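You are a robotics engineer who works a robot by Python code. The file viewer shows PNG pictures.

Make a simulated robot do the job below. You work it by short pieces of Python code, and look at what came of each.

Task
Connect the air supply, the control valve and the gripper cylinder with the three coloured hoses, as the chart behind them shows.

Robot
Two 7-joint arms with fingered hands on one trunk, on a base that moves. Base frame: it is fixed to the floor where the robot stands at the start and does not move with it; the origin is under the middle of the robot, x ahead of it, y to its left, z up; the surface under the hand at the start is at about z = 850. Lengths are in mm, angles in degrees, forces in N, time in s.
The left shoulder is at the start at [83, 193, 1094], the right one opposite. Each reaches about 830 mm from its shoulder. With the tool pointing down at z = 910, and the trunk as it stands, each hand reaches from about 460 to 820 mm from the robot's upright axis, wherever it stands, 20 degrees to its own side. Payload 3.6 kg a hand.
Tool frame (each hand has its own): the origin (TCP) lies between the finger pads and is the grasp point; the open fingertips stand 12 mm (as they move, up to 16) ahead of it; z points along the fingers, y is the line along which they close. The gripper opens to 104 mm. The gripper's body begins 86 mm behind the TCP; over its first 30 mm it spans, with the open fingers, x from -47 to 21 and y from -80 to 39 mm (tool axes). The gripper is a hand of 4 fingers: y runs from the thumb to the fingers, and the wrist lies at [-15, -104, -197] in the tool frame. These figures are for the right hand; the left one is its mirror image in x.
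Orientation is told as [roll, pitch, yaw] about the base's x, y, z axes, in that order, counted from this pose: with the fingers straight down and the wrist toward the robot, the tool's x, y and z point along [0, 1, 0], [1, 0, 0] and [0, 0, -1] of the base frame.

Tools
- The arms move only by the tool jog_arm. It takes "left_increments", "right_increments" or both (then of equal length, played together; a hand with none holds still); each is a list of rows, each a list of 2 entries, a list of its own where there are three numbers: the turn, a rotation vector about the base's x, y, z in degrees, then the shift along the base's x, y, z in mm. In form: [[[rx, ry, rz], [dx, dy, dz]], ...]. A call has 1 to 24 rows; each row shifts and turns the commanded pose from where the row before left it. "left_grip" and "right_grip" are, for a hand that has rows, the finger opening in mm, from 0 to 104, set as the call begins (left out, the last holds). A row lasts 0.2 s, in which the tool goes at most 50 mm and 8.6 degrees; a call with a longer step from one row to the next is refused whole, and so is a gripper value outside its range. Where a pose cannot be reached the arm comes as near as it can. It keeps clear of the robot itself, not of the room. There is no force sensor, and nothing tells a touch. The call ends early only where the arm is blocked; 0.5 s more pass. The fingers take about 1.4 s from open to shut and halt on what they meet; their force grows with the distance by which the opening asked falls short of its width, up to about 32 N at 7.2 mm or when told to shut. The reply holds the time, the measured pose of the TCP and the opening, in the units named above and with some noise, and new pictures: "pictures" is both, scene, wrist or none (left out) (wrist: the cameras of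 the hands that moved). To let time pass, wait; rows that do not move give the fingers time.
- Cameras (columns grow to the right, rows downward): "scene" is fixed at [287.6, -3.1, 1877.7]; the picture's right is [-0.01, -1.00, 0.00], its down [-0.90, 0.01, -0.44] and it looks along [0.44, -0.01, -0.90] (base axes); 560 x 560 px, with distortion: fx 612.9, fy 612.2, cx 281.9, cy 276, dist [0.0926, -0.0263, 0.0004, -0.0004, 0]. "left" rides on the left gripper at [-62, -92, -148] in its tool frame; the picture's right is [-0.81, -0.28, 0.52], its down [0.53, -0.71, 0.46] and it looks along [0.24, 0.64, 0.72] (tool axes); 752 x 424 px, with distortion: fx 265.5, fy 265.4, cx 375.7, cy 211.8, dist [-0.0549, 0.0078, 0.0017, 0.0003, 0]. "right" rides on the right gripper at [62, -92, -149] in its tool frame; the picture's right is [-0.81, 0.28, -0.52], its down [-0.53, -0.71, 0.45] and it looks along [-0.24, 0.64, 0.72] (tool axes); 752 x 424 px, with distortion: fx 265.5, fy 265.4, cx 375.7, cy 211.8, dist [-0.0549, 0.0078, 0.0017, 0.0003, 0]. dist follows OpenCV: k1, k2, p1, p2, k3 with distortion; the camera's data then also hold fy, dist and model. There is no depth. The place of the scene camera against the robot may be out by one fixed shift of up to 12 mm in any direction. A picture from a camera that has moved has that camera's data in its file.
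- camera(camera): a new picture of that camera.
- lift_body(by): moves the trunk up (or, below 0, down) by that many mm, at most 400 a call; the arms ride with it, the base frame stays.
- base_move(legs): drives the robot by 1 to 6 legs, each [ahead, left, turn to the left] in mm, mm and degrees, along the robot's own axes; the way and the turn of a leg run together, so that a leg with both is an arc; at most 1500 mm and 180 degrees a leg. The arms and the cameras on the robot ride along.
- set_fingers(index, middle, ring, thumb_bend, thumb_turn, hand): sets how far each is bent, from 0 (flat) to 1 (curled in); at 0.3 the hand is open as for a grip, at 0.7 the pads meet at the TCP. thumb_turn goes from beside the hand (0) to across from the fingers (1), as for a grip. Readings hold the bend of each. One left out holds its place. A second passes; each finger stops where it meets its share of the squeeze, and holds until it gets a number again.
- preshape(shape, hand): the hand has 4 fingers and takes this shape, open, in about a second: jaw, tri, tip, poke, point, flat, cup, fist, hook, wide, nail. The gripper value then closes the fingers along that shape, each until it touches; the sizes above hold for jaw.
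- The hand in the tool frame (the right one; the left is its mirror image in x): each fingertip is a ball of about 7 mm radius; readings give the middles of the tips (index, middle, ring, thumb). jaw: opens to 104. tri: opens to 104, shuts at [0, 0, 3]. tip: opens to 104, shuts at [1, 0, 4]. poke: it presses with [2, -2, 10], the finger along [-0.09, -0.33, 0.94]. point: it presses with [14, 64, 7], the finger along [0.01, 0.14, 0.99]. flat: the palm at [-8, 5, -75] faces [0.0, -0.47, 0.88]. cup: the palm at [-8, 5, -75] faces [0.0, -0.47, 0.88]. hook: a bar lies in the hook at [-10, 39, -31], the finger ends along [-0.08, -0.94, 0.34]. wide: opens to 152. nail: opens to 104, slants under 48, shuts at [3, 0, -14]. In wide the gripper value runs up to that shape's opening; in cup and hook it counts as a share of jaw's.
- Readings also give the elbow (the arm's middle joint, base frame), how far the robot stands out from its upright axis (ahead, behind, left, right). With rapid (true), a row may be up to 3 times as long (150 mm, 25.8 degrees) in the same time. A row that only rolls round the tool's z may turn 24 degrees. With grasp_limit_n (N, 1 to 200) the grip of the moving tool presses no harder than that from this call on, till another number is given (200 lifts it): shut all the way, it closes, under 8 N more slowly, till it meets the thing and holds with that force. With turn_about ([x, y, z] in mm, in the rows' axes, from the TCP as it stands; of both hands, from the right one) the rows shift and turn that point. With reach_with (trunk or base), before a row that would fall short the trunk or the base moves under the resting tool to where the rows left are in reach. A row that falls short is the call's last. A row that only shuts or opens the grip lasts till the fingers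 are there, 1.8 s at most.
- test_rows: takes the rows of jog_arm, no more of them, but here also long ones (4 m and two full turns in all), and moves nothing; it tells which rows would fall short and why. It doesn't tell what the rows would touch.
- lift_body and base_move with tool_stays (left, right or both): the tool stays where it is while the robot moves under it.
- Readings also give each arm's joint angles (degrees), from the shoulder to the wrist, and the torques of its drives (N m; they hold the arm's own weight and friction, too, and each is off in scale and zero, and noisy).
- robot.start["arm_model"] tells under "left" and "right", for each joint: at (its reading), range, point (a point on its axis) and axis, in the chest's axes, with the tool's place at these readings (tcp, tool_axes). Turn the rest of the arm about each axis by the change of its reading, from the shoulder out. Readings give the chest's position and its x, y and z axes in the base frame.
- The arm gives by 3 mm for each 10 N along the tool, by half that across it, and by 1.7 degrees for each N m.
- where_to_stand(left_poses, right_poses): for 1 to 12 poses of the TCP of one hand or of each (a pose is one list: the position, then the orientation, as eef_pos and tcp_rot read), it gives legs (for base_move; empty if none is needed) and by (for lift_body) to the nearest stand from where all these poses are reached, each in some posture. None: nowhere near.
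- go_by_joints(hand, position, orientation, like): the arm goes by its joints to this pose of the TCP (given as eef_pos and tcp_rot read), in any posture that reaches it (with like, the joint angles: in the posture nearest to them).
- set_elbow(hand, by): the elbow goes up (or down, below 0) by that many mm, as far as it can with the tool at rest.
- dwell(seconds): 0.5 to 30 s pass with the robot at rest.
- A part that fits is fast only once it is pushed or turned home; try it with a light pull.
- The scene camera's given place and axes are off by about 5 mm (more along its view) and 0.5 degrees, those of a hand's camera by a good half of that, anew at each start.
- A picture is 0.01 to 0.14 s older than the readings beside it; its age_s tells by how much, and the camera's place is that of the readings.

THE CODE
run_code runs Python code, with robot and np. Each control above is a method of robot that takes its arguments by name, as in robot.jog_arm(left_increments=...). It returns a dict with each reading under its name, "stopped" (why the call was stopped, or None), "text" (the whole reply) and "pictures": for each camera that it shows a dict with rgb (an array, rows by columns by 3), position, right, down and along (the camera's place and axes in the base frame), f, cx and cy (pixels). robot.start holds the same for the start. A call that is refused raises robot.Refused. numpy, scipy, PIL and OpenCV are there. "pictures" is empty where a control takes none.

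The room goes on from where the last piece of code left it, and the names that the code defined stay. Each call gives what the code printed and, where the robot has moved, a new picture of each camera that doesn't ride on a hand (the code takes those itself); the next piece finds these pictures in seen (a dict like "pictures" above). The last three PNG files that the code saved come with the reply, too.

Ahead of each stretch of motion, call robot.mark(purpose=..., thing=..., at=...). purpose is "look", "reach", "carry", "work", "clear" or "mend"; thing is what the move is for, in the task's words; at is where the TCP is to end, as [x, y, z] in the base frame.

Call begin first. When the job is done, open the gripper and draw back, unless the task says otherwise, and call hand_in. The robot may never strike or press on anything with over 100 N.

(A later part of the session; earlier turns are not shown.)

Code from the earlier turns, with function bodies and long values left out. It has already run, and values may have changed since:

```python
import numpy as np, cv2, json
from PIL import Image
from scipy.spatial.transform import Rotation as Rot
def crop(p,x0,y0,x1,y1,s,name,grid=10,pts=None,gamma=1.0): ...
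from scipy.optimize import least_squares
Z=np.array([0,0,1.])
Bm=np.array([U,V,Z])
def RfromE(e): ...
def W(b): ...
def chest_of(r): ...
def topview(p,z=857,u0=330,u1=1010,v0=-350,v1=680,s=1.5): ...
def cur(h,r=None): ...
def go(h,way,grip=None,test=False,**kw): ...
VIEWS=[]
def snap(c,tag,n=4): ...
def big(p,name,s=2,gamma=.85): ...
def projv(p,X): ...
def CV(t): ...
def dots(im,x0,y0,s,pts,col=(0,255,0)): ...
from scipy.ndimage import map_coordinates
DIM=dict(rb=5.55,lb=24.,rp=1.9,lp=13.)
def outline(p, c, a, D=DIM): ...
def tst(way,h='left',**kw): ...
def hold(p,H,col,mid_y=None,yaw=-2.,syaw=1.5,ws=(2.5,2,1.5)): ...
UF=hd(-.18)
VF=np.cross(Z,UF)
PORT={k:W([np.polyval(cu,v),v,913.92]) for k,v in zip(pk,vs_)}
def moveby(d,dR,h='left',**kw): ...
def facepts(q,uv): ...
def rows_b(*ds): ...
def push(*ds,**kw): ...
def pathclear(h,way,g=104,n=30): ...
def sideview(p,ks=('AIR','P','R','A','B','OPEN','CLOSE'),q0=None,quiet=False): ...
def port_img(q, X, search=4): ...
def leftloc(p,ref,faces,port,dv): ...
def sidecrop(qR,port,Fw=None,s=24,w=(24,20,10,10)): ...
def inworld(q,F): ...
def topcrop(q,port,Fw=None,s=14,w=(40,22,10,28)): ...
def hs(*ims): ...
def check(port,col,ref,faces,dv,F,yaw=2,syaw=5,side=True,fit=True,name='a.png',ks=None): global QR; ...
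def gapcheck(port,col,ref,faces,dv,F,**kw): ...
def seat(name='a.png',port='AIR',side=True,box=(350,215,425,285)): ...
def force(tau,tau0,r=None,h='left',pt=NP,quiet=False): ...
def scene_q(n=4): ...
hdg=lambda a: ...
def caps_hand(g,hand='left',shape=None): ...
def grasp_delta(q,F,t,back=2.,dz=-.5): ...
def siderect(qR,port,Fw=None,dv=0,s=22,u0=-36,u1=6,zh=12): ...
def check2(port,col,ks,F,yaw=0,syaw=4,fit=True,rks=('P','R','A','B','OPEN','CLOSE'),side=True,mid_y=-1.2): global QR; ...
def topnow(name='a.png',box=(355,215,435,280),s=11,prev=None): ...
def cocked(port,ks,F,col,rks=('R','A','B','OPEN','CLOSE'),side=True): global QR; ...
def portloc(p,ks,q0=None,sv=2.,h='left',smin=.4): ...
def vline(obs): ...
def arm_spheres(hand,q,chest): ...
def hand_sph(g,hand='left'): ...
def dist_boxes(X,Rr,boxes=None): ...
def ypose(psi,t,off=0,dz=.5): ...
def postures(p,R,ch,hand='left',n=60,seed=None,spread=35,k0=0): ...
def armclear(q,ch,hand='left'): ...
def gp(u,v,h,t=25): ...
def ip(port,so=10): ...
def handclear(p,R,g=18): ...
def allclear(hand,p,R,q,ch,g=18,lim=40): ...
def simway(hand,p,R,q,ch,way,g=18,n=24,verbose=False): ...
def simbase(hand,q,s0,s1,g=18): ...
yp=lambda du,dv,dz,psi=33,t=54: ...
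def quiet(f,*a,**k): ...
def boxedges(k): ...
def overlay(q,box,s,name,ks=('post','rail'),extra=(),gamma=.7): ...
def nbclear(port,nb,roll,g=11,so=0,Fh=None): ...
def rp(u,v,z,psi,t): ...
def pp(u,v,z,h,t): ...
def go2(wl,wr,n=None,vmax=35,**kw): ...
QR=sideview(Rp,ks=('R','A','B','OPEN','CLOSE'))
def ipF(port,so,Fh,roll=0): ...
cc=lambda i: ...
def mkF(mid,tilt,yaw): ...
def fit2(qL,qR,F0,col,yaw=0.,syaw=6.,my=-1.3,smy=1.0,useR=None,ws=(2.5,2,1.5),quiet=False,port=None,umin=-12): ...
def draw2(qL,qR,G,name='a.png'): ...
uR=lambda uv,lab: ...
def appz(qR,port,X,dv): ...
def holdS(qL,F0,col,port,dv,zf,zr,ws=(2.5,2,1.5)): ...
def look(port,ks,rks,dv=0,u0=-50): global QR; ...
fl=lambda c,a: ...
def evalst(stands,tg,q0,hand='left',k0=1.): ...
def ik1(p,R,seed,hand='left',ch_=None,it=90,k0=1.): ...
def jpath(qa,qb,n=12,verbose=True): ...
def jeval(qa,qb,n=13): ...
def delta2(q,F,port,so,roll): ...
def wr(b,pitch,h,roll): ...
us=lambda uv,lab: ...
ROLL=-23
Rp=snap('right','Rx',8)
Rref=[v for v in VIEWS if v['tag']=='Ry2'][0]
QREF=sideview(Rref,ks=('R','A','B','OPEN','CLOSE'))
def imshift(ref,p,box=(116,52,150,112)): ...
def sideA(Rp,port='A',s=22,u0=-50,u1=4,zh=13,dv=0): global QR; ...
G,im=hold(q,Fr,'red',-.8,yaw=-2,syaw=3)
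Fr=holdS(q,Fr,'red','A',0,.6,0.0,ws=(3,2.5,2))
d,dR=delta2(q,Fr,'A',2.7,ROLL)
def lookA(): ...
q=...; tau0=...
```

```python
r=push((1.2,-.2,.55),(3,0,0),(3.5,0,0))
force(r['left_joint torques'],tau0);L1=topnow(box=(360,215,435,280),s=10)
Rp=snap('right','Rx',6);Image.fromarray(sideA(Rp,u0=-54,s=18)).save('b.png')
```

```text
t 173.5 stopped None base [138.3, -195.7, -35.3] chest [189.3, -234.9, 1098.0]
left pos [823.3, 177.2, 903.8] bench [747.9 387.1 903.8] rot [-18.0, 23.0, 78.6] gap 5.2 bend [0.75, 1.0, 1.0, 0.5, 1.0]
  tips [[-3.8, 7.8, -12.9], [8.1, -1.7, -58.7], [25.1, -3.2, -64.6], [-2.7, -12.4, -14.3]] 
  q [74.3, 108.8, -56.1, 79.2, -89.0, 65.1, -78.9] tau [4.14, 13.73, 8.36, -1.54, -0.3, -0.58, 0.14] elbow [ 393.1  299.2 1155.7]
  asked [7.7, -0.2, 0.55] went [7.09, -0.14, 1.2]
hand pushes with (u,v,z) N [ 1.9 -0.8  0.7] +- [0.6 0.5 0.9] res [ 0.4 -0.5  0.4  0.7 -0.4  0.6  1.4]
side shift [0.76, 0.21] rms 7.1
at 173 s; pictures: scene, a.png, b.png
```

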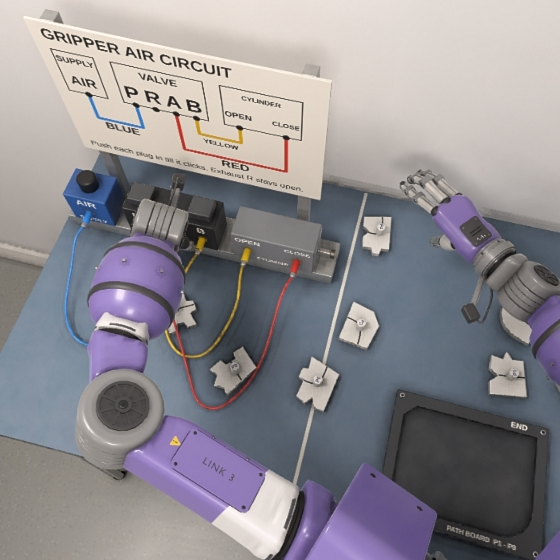

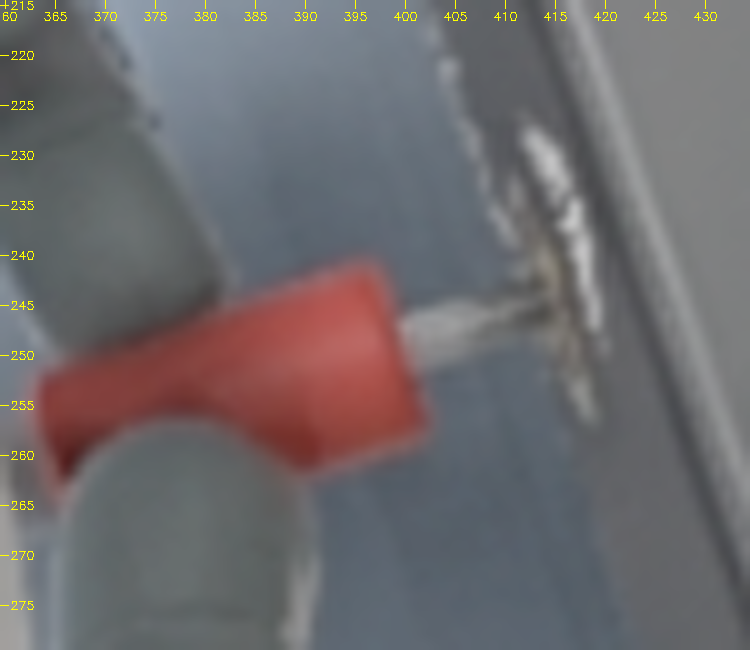

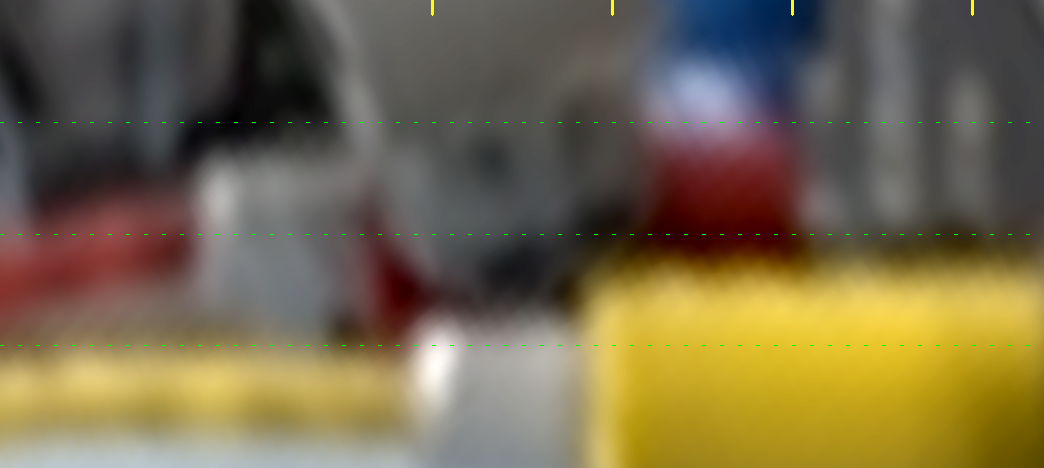

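```python
r=push((1.5,0,0),(4,-.1,0),(5,-.2,0),(5,-.2,0),(3,-.1,0),left_grip=0,grasp_limit_n=40)
force(r['left_joint torques'],tau0);L2=topnow(box=(345,205,440,320),s=7)
Rp=snap('right','Rx',6);Image.fromarray(sideA(Rp,u0=-54,s=18)).save('b.png')
```

```text
t 174.9 stopped None base [138.2, -195.6, -35.3] chest [187.9, -233.7, 1097.3]
left pos [834.7, 174.1, 904.8] bench [759.7 387.1 904.8] rot [-17.9, 22.7, 78.9] gap 2.2 bend [0.75, 1.0, 1.0, 0.5, 1.0]
  tips [[-3.8, 7.8, -12.9], [8.1, -1.7, -58.7], [25.1, -3.2, -64.6], [-0.2, -10.7, -15.0]] 
  q [73.0, 105.4, -52.2, 75.8, -91.3, 67.5, -79.2] tau [6.34, 11.46, 11.1, -1.6, -0.46, -3.77, 0.57] elbow [ 411.2  294.9 1144.2]
  asked [18.5, -0.6, 0.0] went [11.81, 0.0, 1.0]
hand pushes with (u,v,z) N [18.5  2.2 -0.9] +- [0.6 0.5 0.9] res [ 0.6  0.6 -0.7  1.3  0.2  0.3  2.3]
side shift [1.33, 2.1] rms 14.2
at 175 s; pictures: scene, a.png, b.png
```

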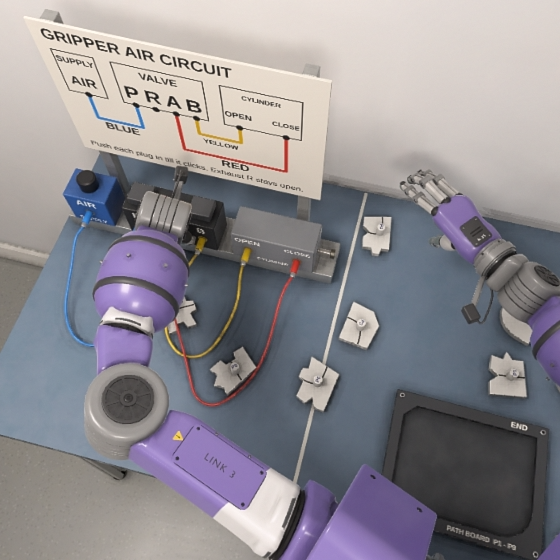

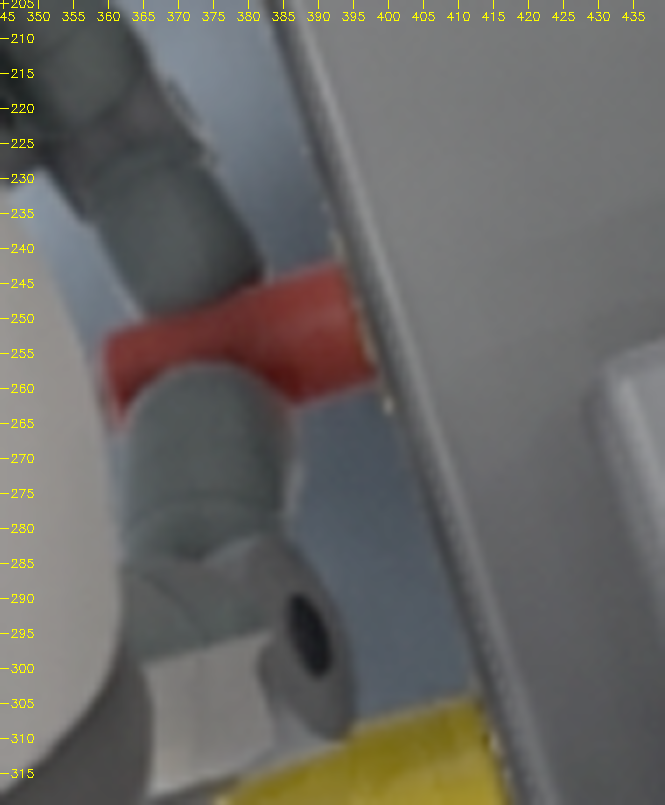

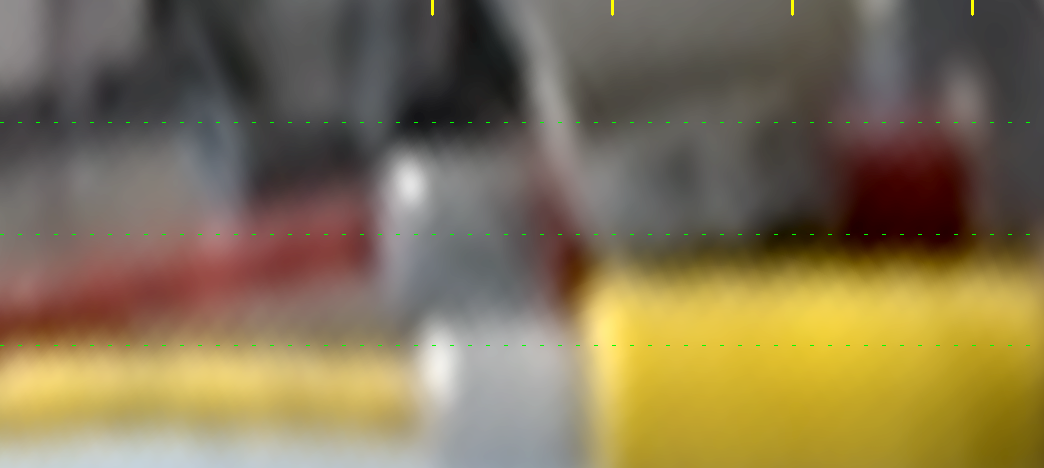

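```python
r=push((-5,.3,0),(-4.5,.2,0),(-3,.1,0))
force(r['left_joint torques'],tau0);L4=topnow(box=(345,205,440,320),s=7)
Rp=snap('right','Rx',6);Image.fromarray(sideA(Rp,u0=-54,s=18)).save('b.png')
```

```text
t 175.9 stopped None base [138.5, -195.7, -35.3] chest [191.4, -234.1, 1097.0]
left pos [832.6, 172.9, 903.2] bench [758.  385.4 903.2] rot [-18.3, 22.8, 78.3] gap 2.5 bend [0.75, 1.0, 1.0, 0.5, 1.0]
  tips [[-3.8, 7.8, -12.9], [7.5, -1.4, -59.5], [24.7, -4.1, -66.3], [-1.7, -11.4, -14.7]] 
  q [73.2, 107.2, -53.9, 77.5, -90.0, 65.8, -79.0] tau [2.78, 14.65, 6.11, -1.59, -0.16, 1.0, -0.12] elbow [ 401.3  294.8 1153.9]
  asked [-12.5, 0.6, 0.0] went [-1.71, -1.71, -1.6]
hand pushes with (u,v,z) N [-6.1 -1.9 -0.1] +- [0.6 0.5 0.9] res [ 0.5 -0.4  0.1 -0.2 -0.   0.2  0.2]
side shift [-0.61, -0.81] rms 11.5
at 176 s; pictures: scene, a.png, b.png
```

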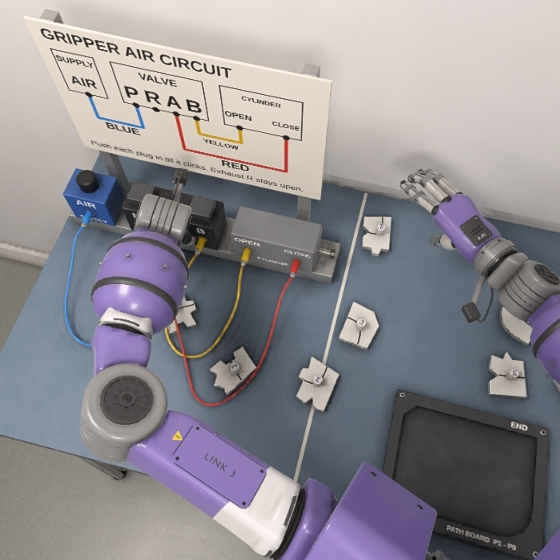

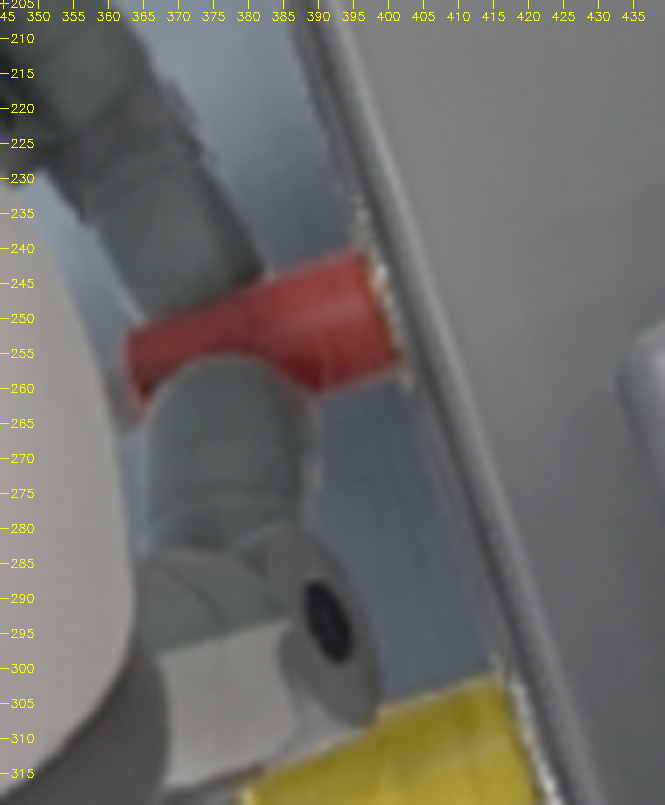

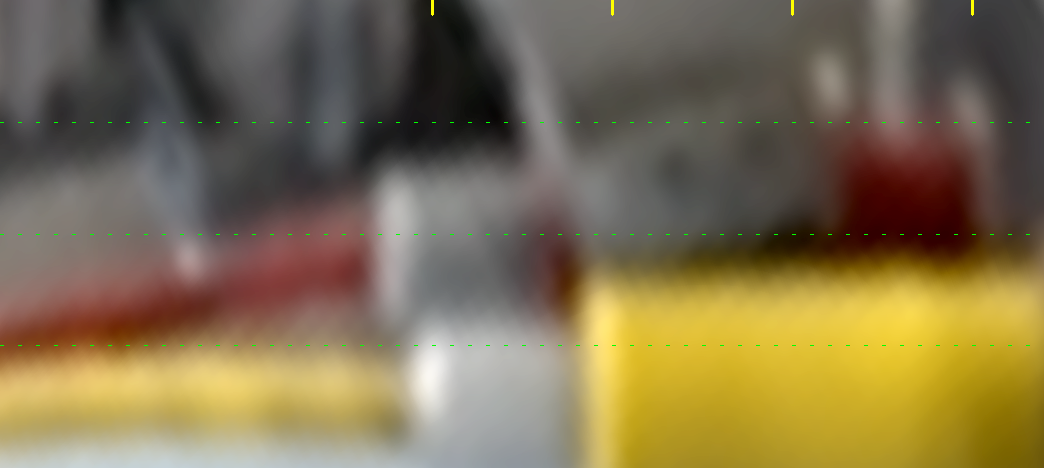

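```python
fin=(W([640,400,1040]),RfromE((-35,10,62)))
robot.mark(purpose='clear',thing='red hose plug in port A',at=[float(x) for x in fin[0]])
r=push((0,0,0),left_grip=21);print(r['left_finger_gap'])
p0,R0_=cur('left');qn=np.array(r['left_joint angles']);ch=chest_of(r)
w1=[(p0+W([-3,9,22]),R0_),(p0+W([-28,13,62]),R0_)];w2=[fin]
p,R,q_=simway('left',p0,R0_,qn,ch,w1,g=21,n=5);simway('left',p,R,q_,ch,w2,g=70,n=8);print(tst(w1+w2,vmax=30))
pR,RR=cur('right');wR=[(pR+W([-70,-110,80]),RR)];simway('right',pR,RR,r['right_joint angles'],ch,wR,g=104,n=5);print(tst(wR,'right'))
if r['left_finger_gap']>17:
    r=go('left',w1,vmax=24)
    Rp=snap('right','Rfin',8);crop(Rp,30,30,160,180,7,'a.png',10,gamma=.65);Lp=snap('left','Lfin',4);big(Lp,'b.png',gamma=.7)
```

```text
t 177.4 stopped None base [138.3, -195.7, -35.3] chest [190.4, -233.9, 1097.6]
left pos [830.1, 175.7, 904.0] bench [754.9 387.5 904. ] rot [-18.2, 22.9, 78.5] gap 22.1 bend [0.72, 0.93, 0.95, 0.5, 1.0]
  tips [[-1.4, 18.2, -13.9], [9.3, -4.0, -48.0], [25.0, -8.4, -56.2], [-3.6, -19.4, -14.4]] 
  q [73.3, 107.4, -54.3, 77.8, -89.8, 65.6, -79.0] tau [4.14, 14.73, 7.41, -1.75, -0.36, -0.12, 0.04] elbow [ 400.9  298.3 1155.1]
  asked [0, 0, 0] went [-3.15, 2.05, 0.8]
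22.1
margin 33 q [76.0, 114.0, -51.0, 79.0, -86.0, 72.0, -84.0] {'valve': 9, 'rail': 39}
margin 12 q [110.0, 135.0, -66.0, 105.0, -96.0, 64.0, -93.0] {}
(8, 'every row is in reach')
margin 13 q [133.0, 12.0, -96.0, 85.0, -129.0, 5.0, -138.0] {}
(5, 'every row is in reach')
t 178.7 stopped None base [138.3, -195.7, -35.3] chest [189.8, -234.4, 1103.7]
left pos [806.3, 194.7, 965.5] bench [726.9 399.5 965.5] rot [-18.2, 22.9, 78.4] gap 21.4 bend [0.72, 0.93, 0.95, 0.5, 1.0]
  tips [[-1.4, 18.2, -13.9], [8.6, -3.5, -46.4], [24.5, -7.2, -54.5], [-3.6, -19.4, -14.4]] 
  q [74.1, 114.1, -51.8, 78.9, -85.2, 70.0, -83.6] tau [2.15, 13.2, 7.7, -2.24, -0.32, -0.08, 0.05] elbow [ 374.6  294.2 1187.4]
at 179 s; pictures: scene, a.png, b.png
```

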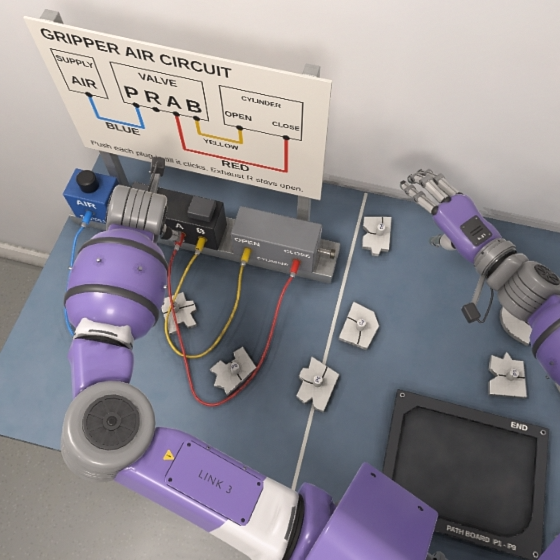

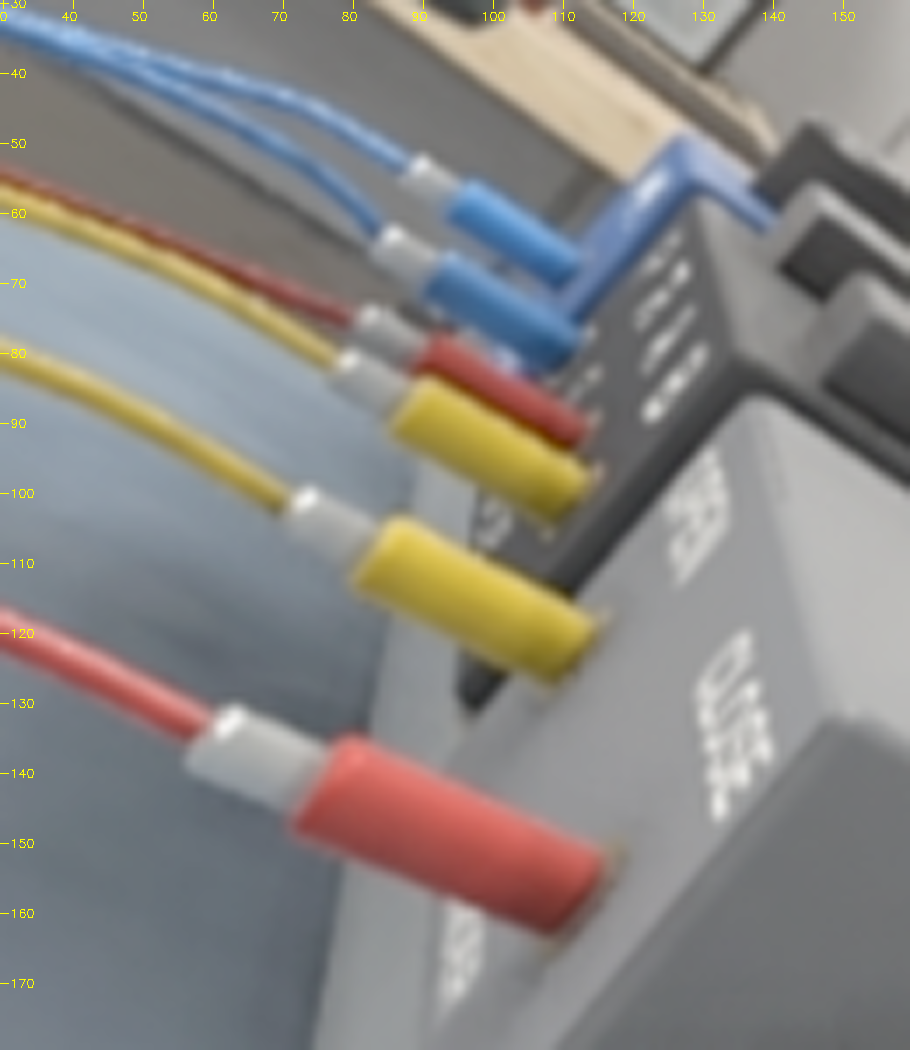

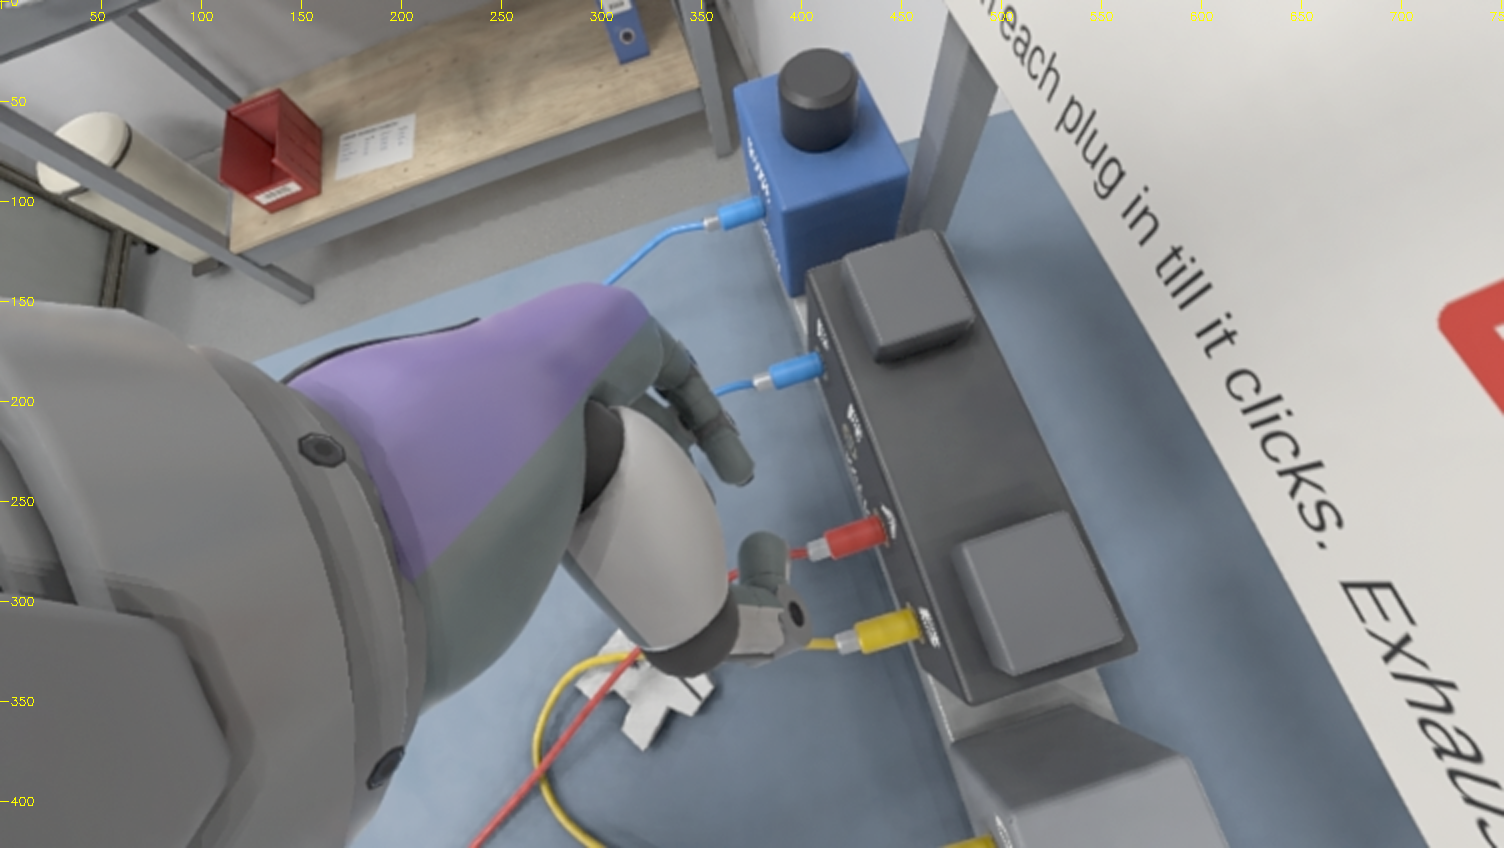

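```python
sh,e=imshift(Rref,Rp);QF=dict(QREF,rgb=Rp['rgb'],cx=QREF['cx']+sh[0],cy=QREF['cy']+sh[1]);print(sh,e)
im=crop(QF,55,45,130,175,8,None,10,gamma=.65)
for k in('AIR','P','A','B','OPEN','CLOSE'):
    uv,nn,lab=outline(QF,PORT[k],UF,DIM);dots(im,55,45,8,uv[np.isin(lab,['b+','b-','r'])])
ql=portloc(Lp,('R',));im2=crop(ql,340,85,480,335,4,None,20,gamma=.7)
for k in('AIR','P','A','B'):
    uv,nn,lab=outline(ql,PORT[k],UF,DIM);dots(im2,340,85,4,uv[np.isin(lab,['b+','b-','r'])])
Image.fromarray(hs(im,im2)).save('a.png')
robot.mark(purpose='clear',thing='hands, from the finished hoses',at=[float(x) for x in fin[0]])
r=go2([fin],wR,vmax=32,left_grip=70)
S=scene_q(4);Lp=snap('left','Lend',3);big(Lp,'b.png',gamma=.75)
Image.fromarray(np.vstack([topview(CV('S0'),u0=360,u1=1000,v0=-330,v1=640,s=1.1),topview(S,u0=360,u1=1000,v0=-330,v1=640,s=1.1)])).save('c.png')
```

```text
[0.  0.1] 3.65815197705306
rings [0.85] err [-0.0, -0.0] vo [0.1 0.1 0. ] sd [0.47, 0.43, 1.94]
t 180.4 stopped None base [138.3, -195.7, -35.3] chest [189.7, -232.8, 1103.0]
left pos [722.1, 219.3, 1039.0] bench [ 639.2  401.2 1039. ] rot [-35.1, 10.3, 62.4] gap 70.0 bend [0.44, 0.93, 0.95, 0.41, 1.0]
  tips [[0.7, 42.7, 3.4], [8.6, -3.5, -46.4], [24.5, -7.2, -54.5], [-0.9, -43.0, 2.5]] 
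  q [94.1, 140.4, -67.1, 105.2, -87.3, 49.9, -91.4] tau [-3.78, 7.17, 7.9, -2.58, -0.26, -0.39, 0.08] elbow [ 223.8  271.3 1212.1]
right pos [743.2, -330.1, 1071.4] bench [ 803.8 -123.4 1071.4] rot [-10.5, -46.7, 41.9] gap 103.6 bend [0.3, 0.3, 0.3, 0.3, 0.97]
  tips [[6.6, 58.2, 3.9], [-11.3, 58.8, 4.1], [-27.4, 58.9, -0.1], [-0.5, -59.1, 1.4]] 
  q [132.0, 12.1, -95.2, 84.8, -127.8, 4.9, -140.2] tau [17.17, 0.7, 7.55, -1.05, -0.05, -0.62, 0.09] elbow [ 470.4 -503.4 1136.1]
at 180 s; pictures: scene, a.png, b.png, c.png
```

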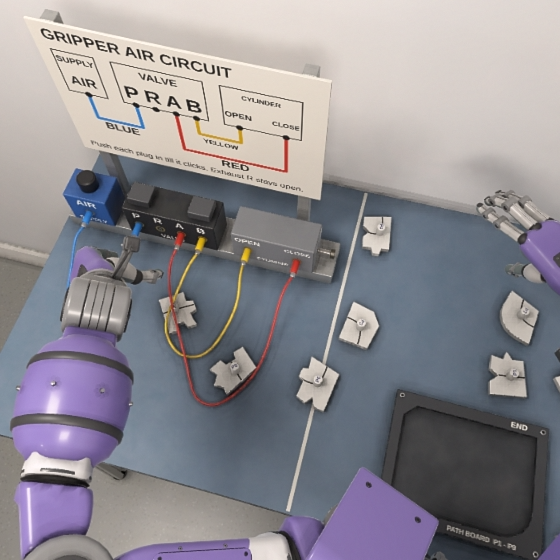

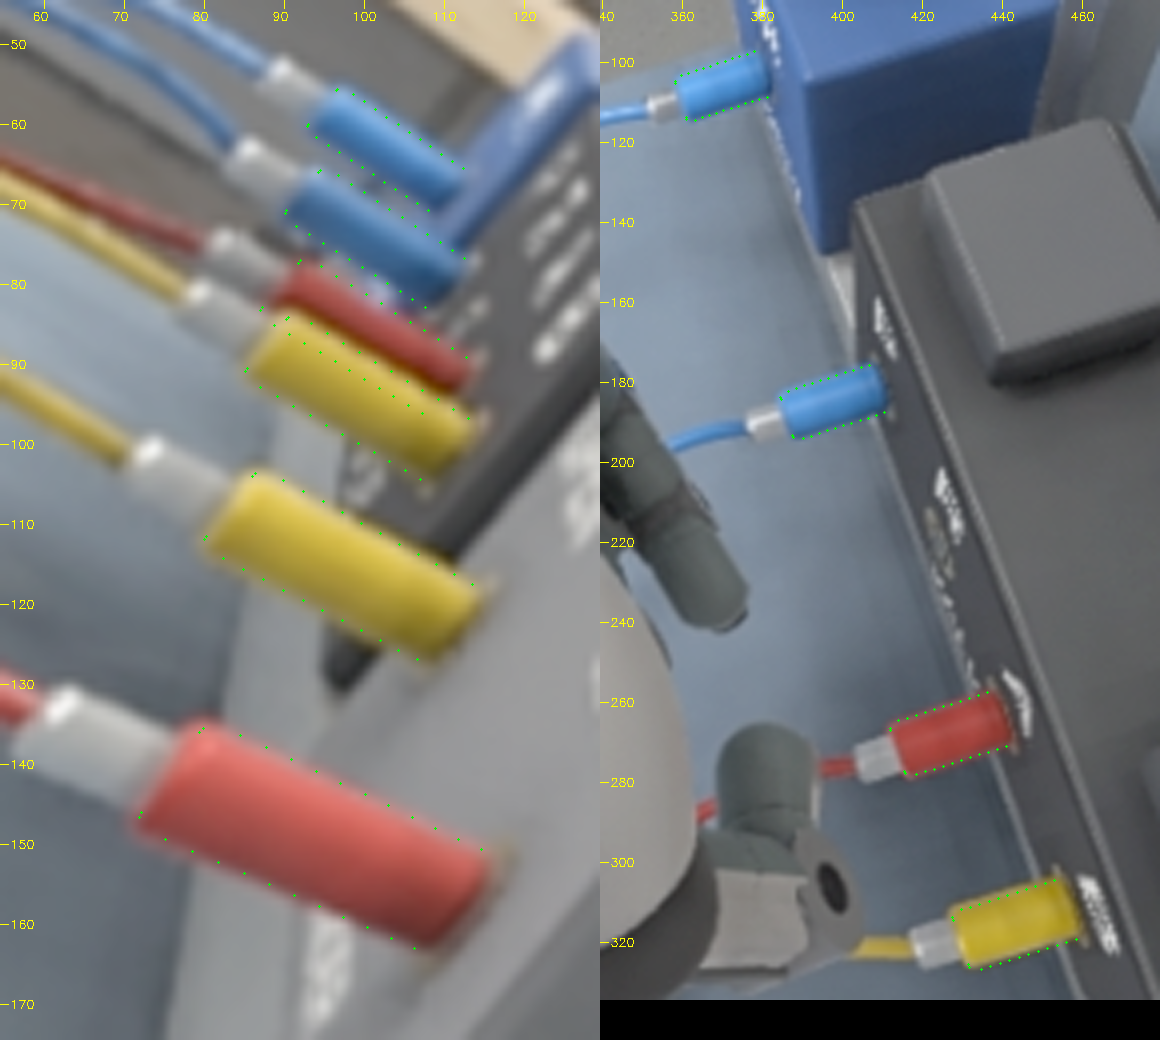

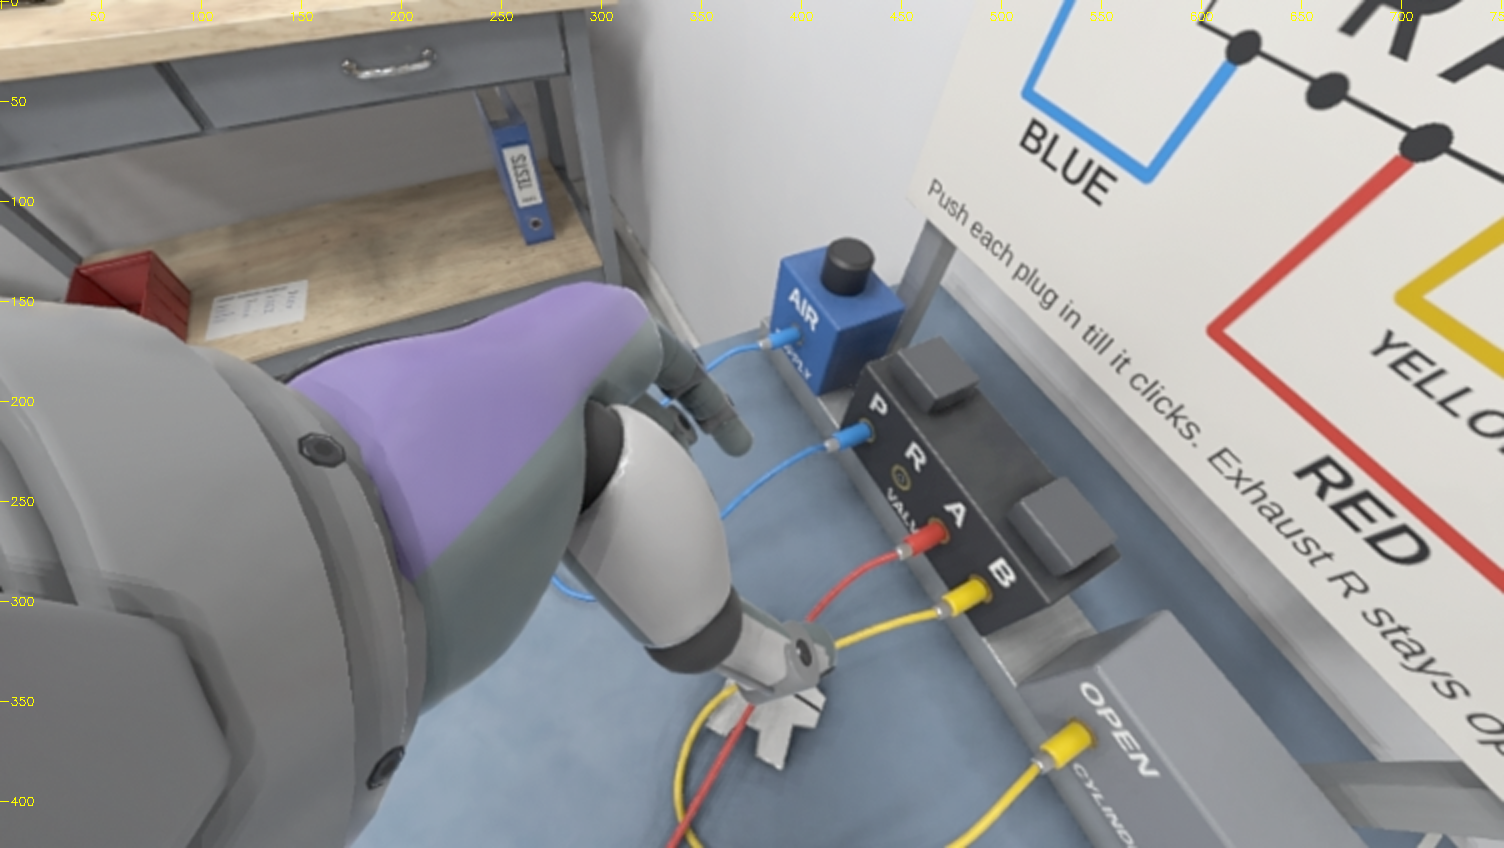

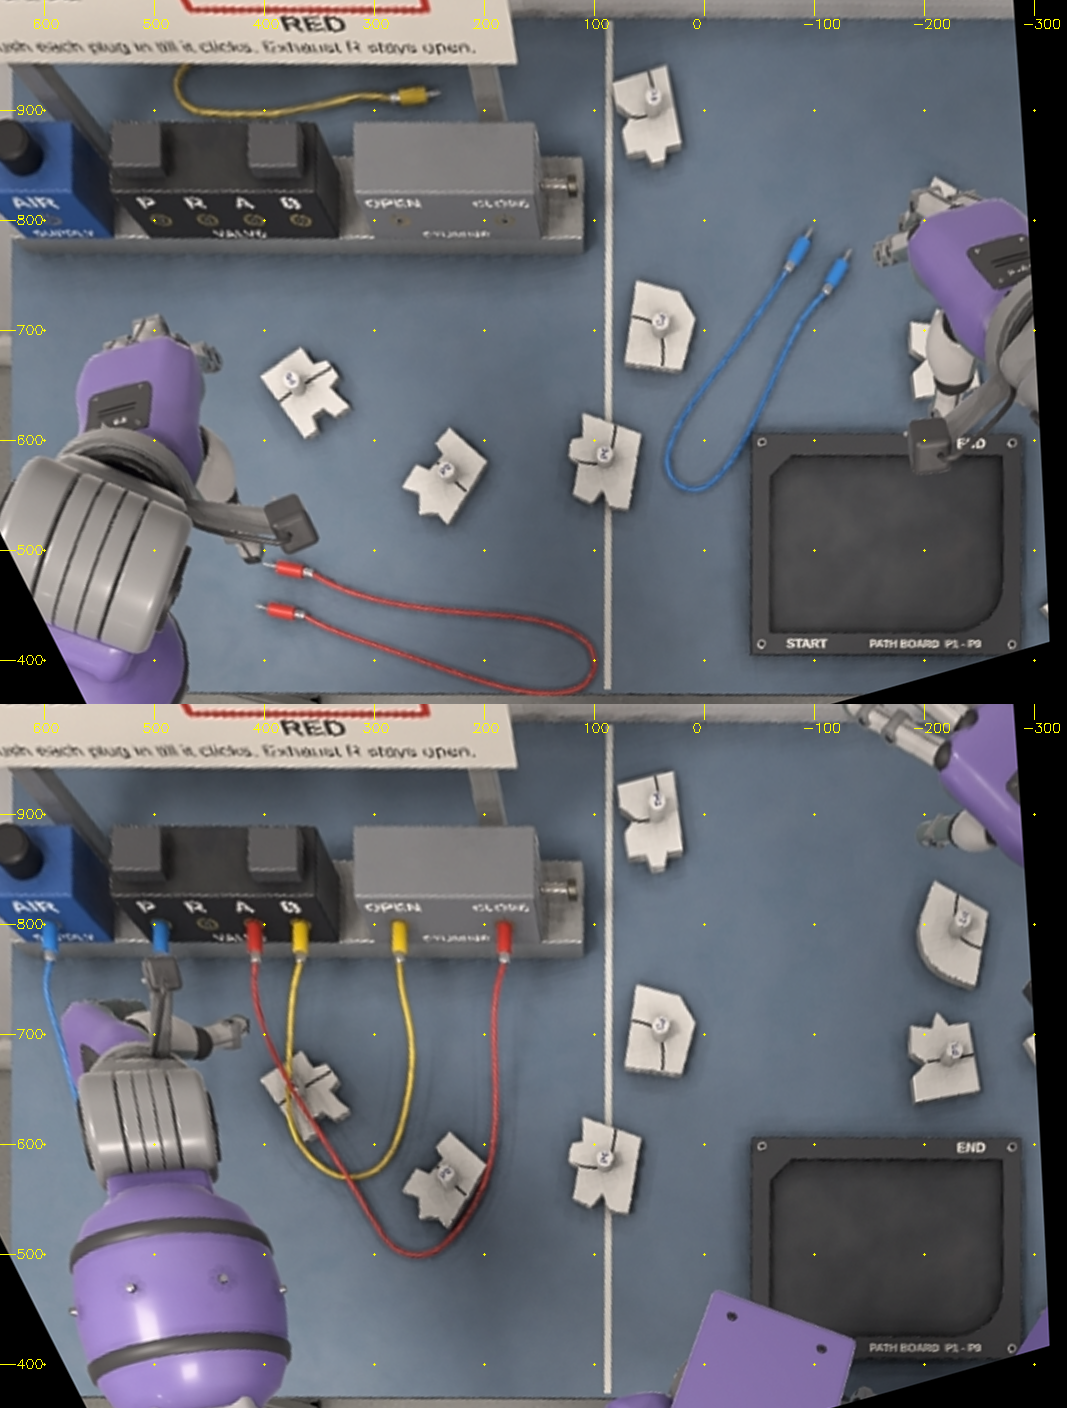

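Request:
hand_in()

```text
Handed in.
```

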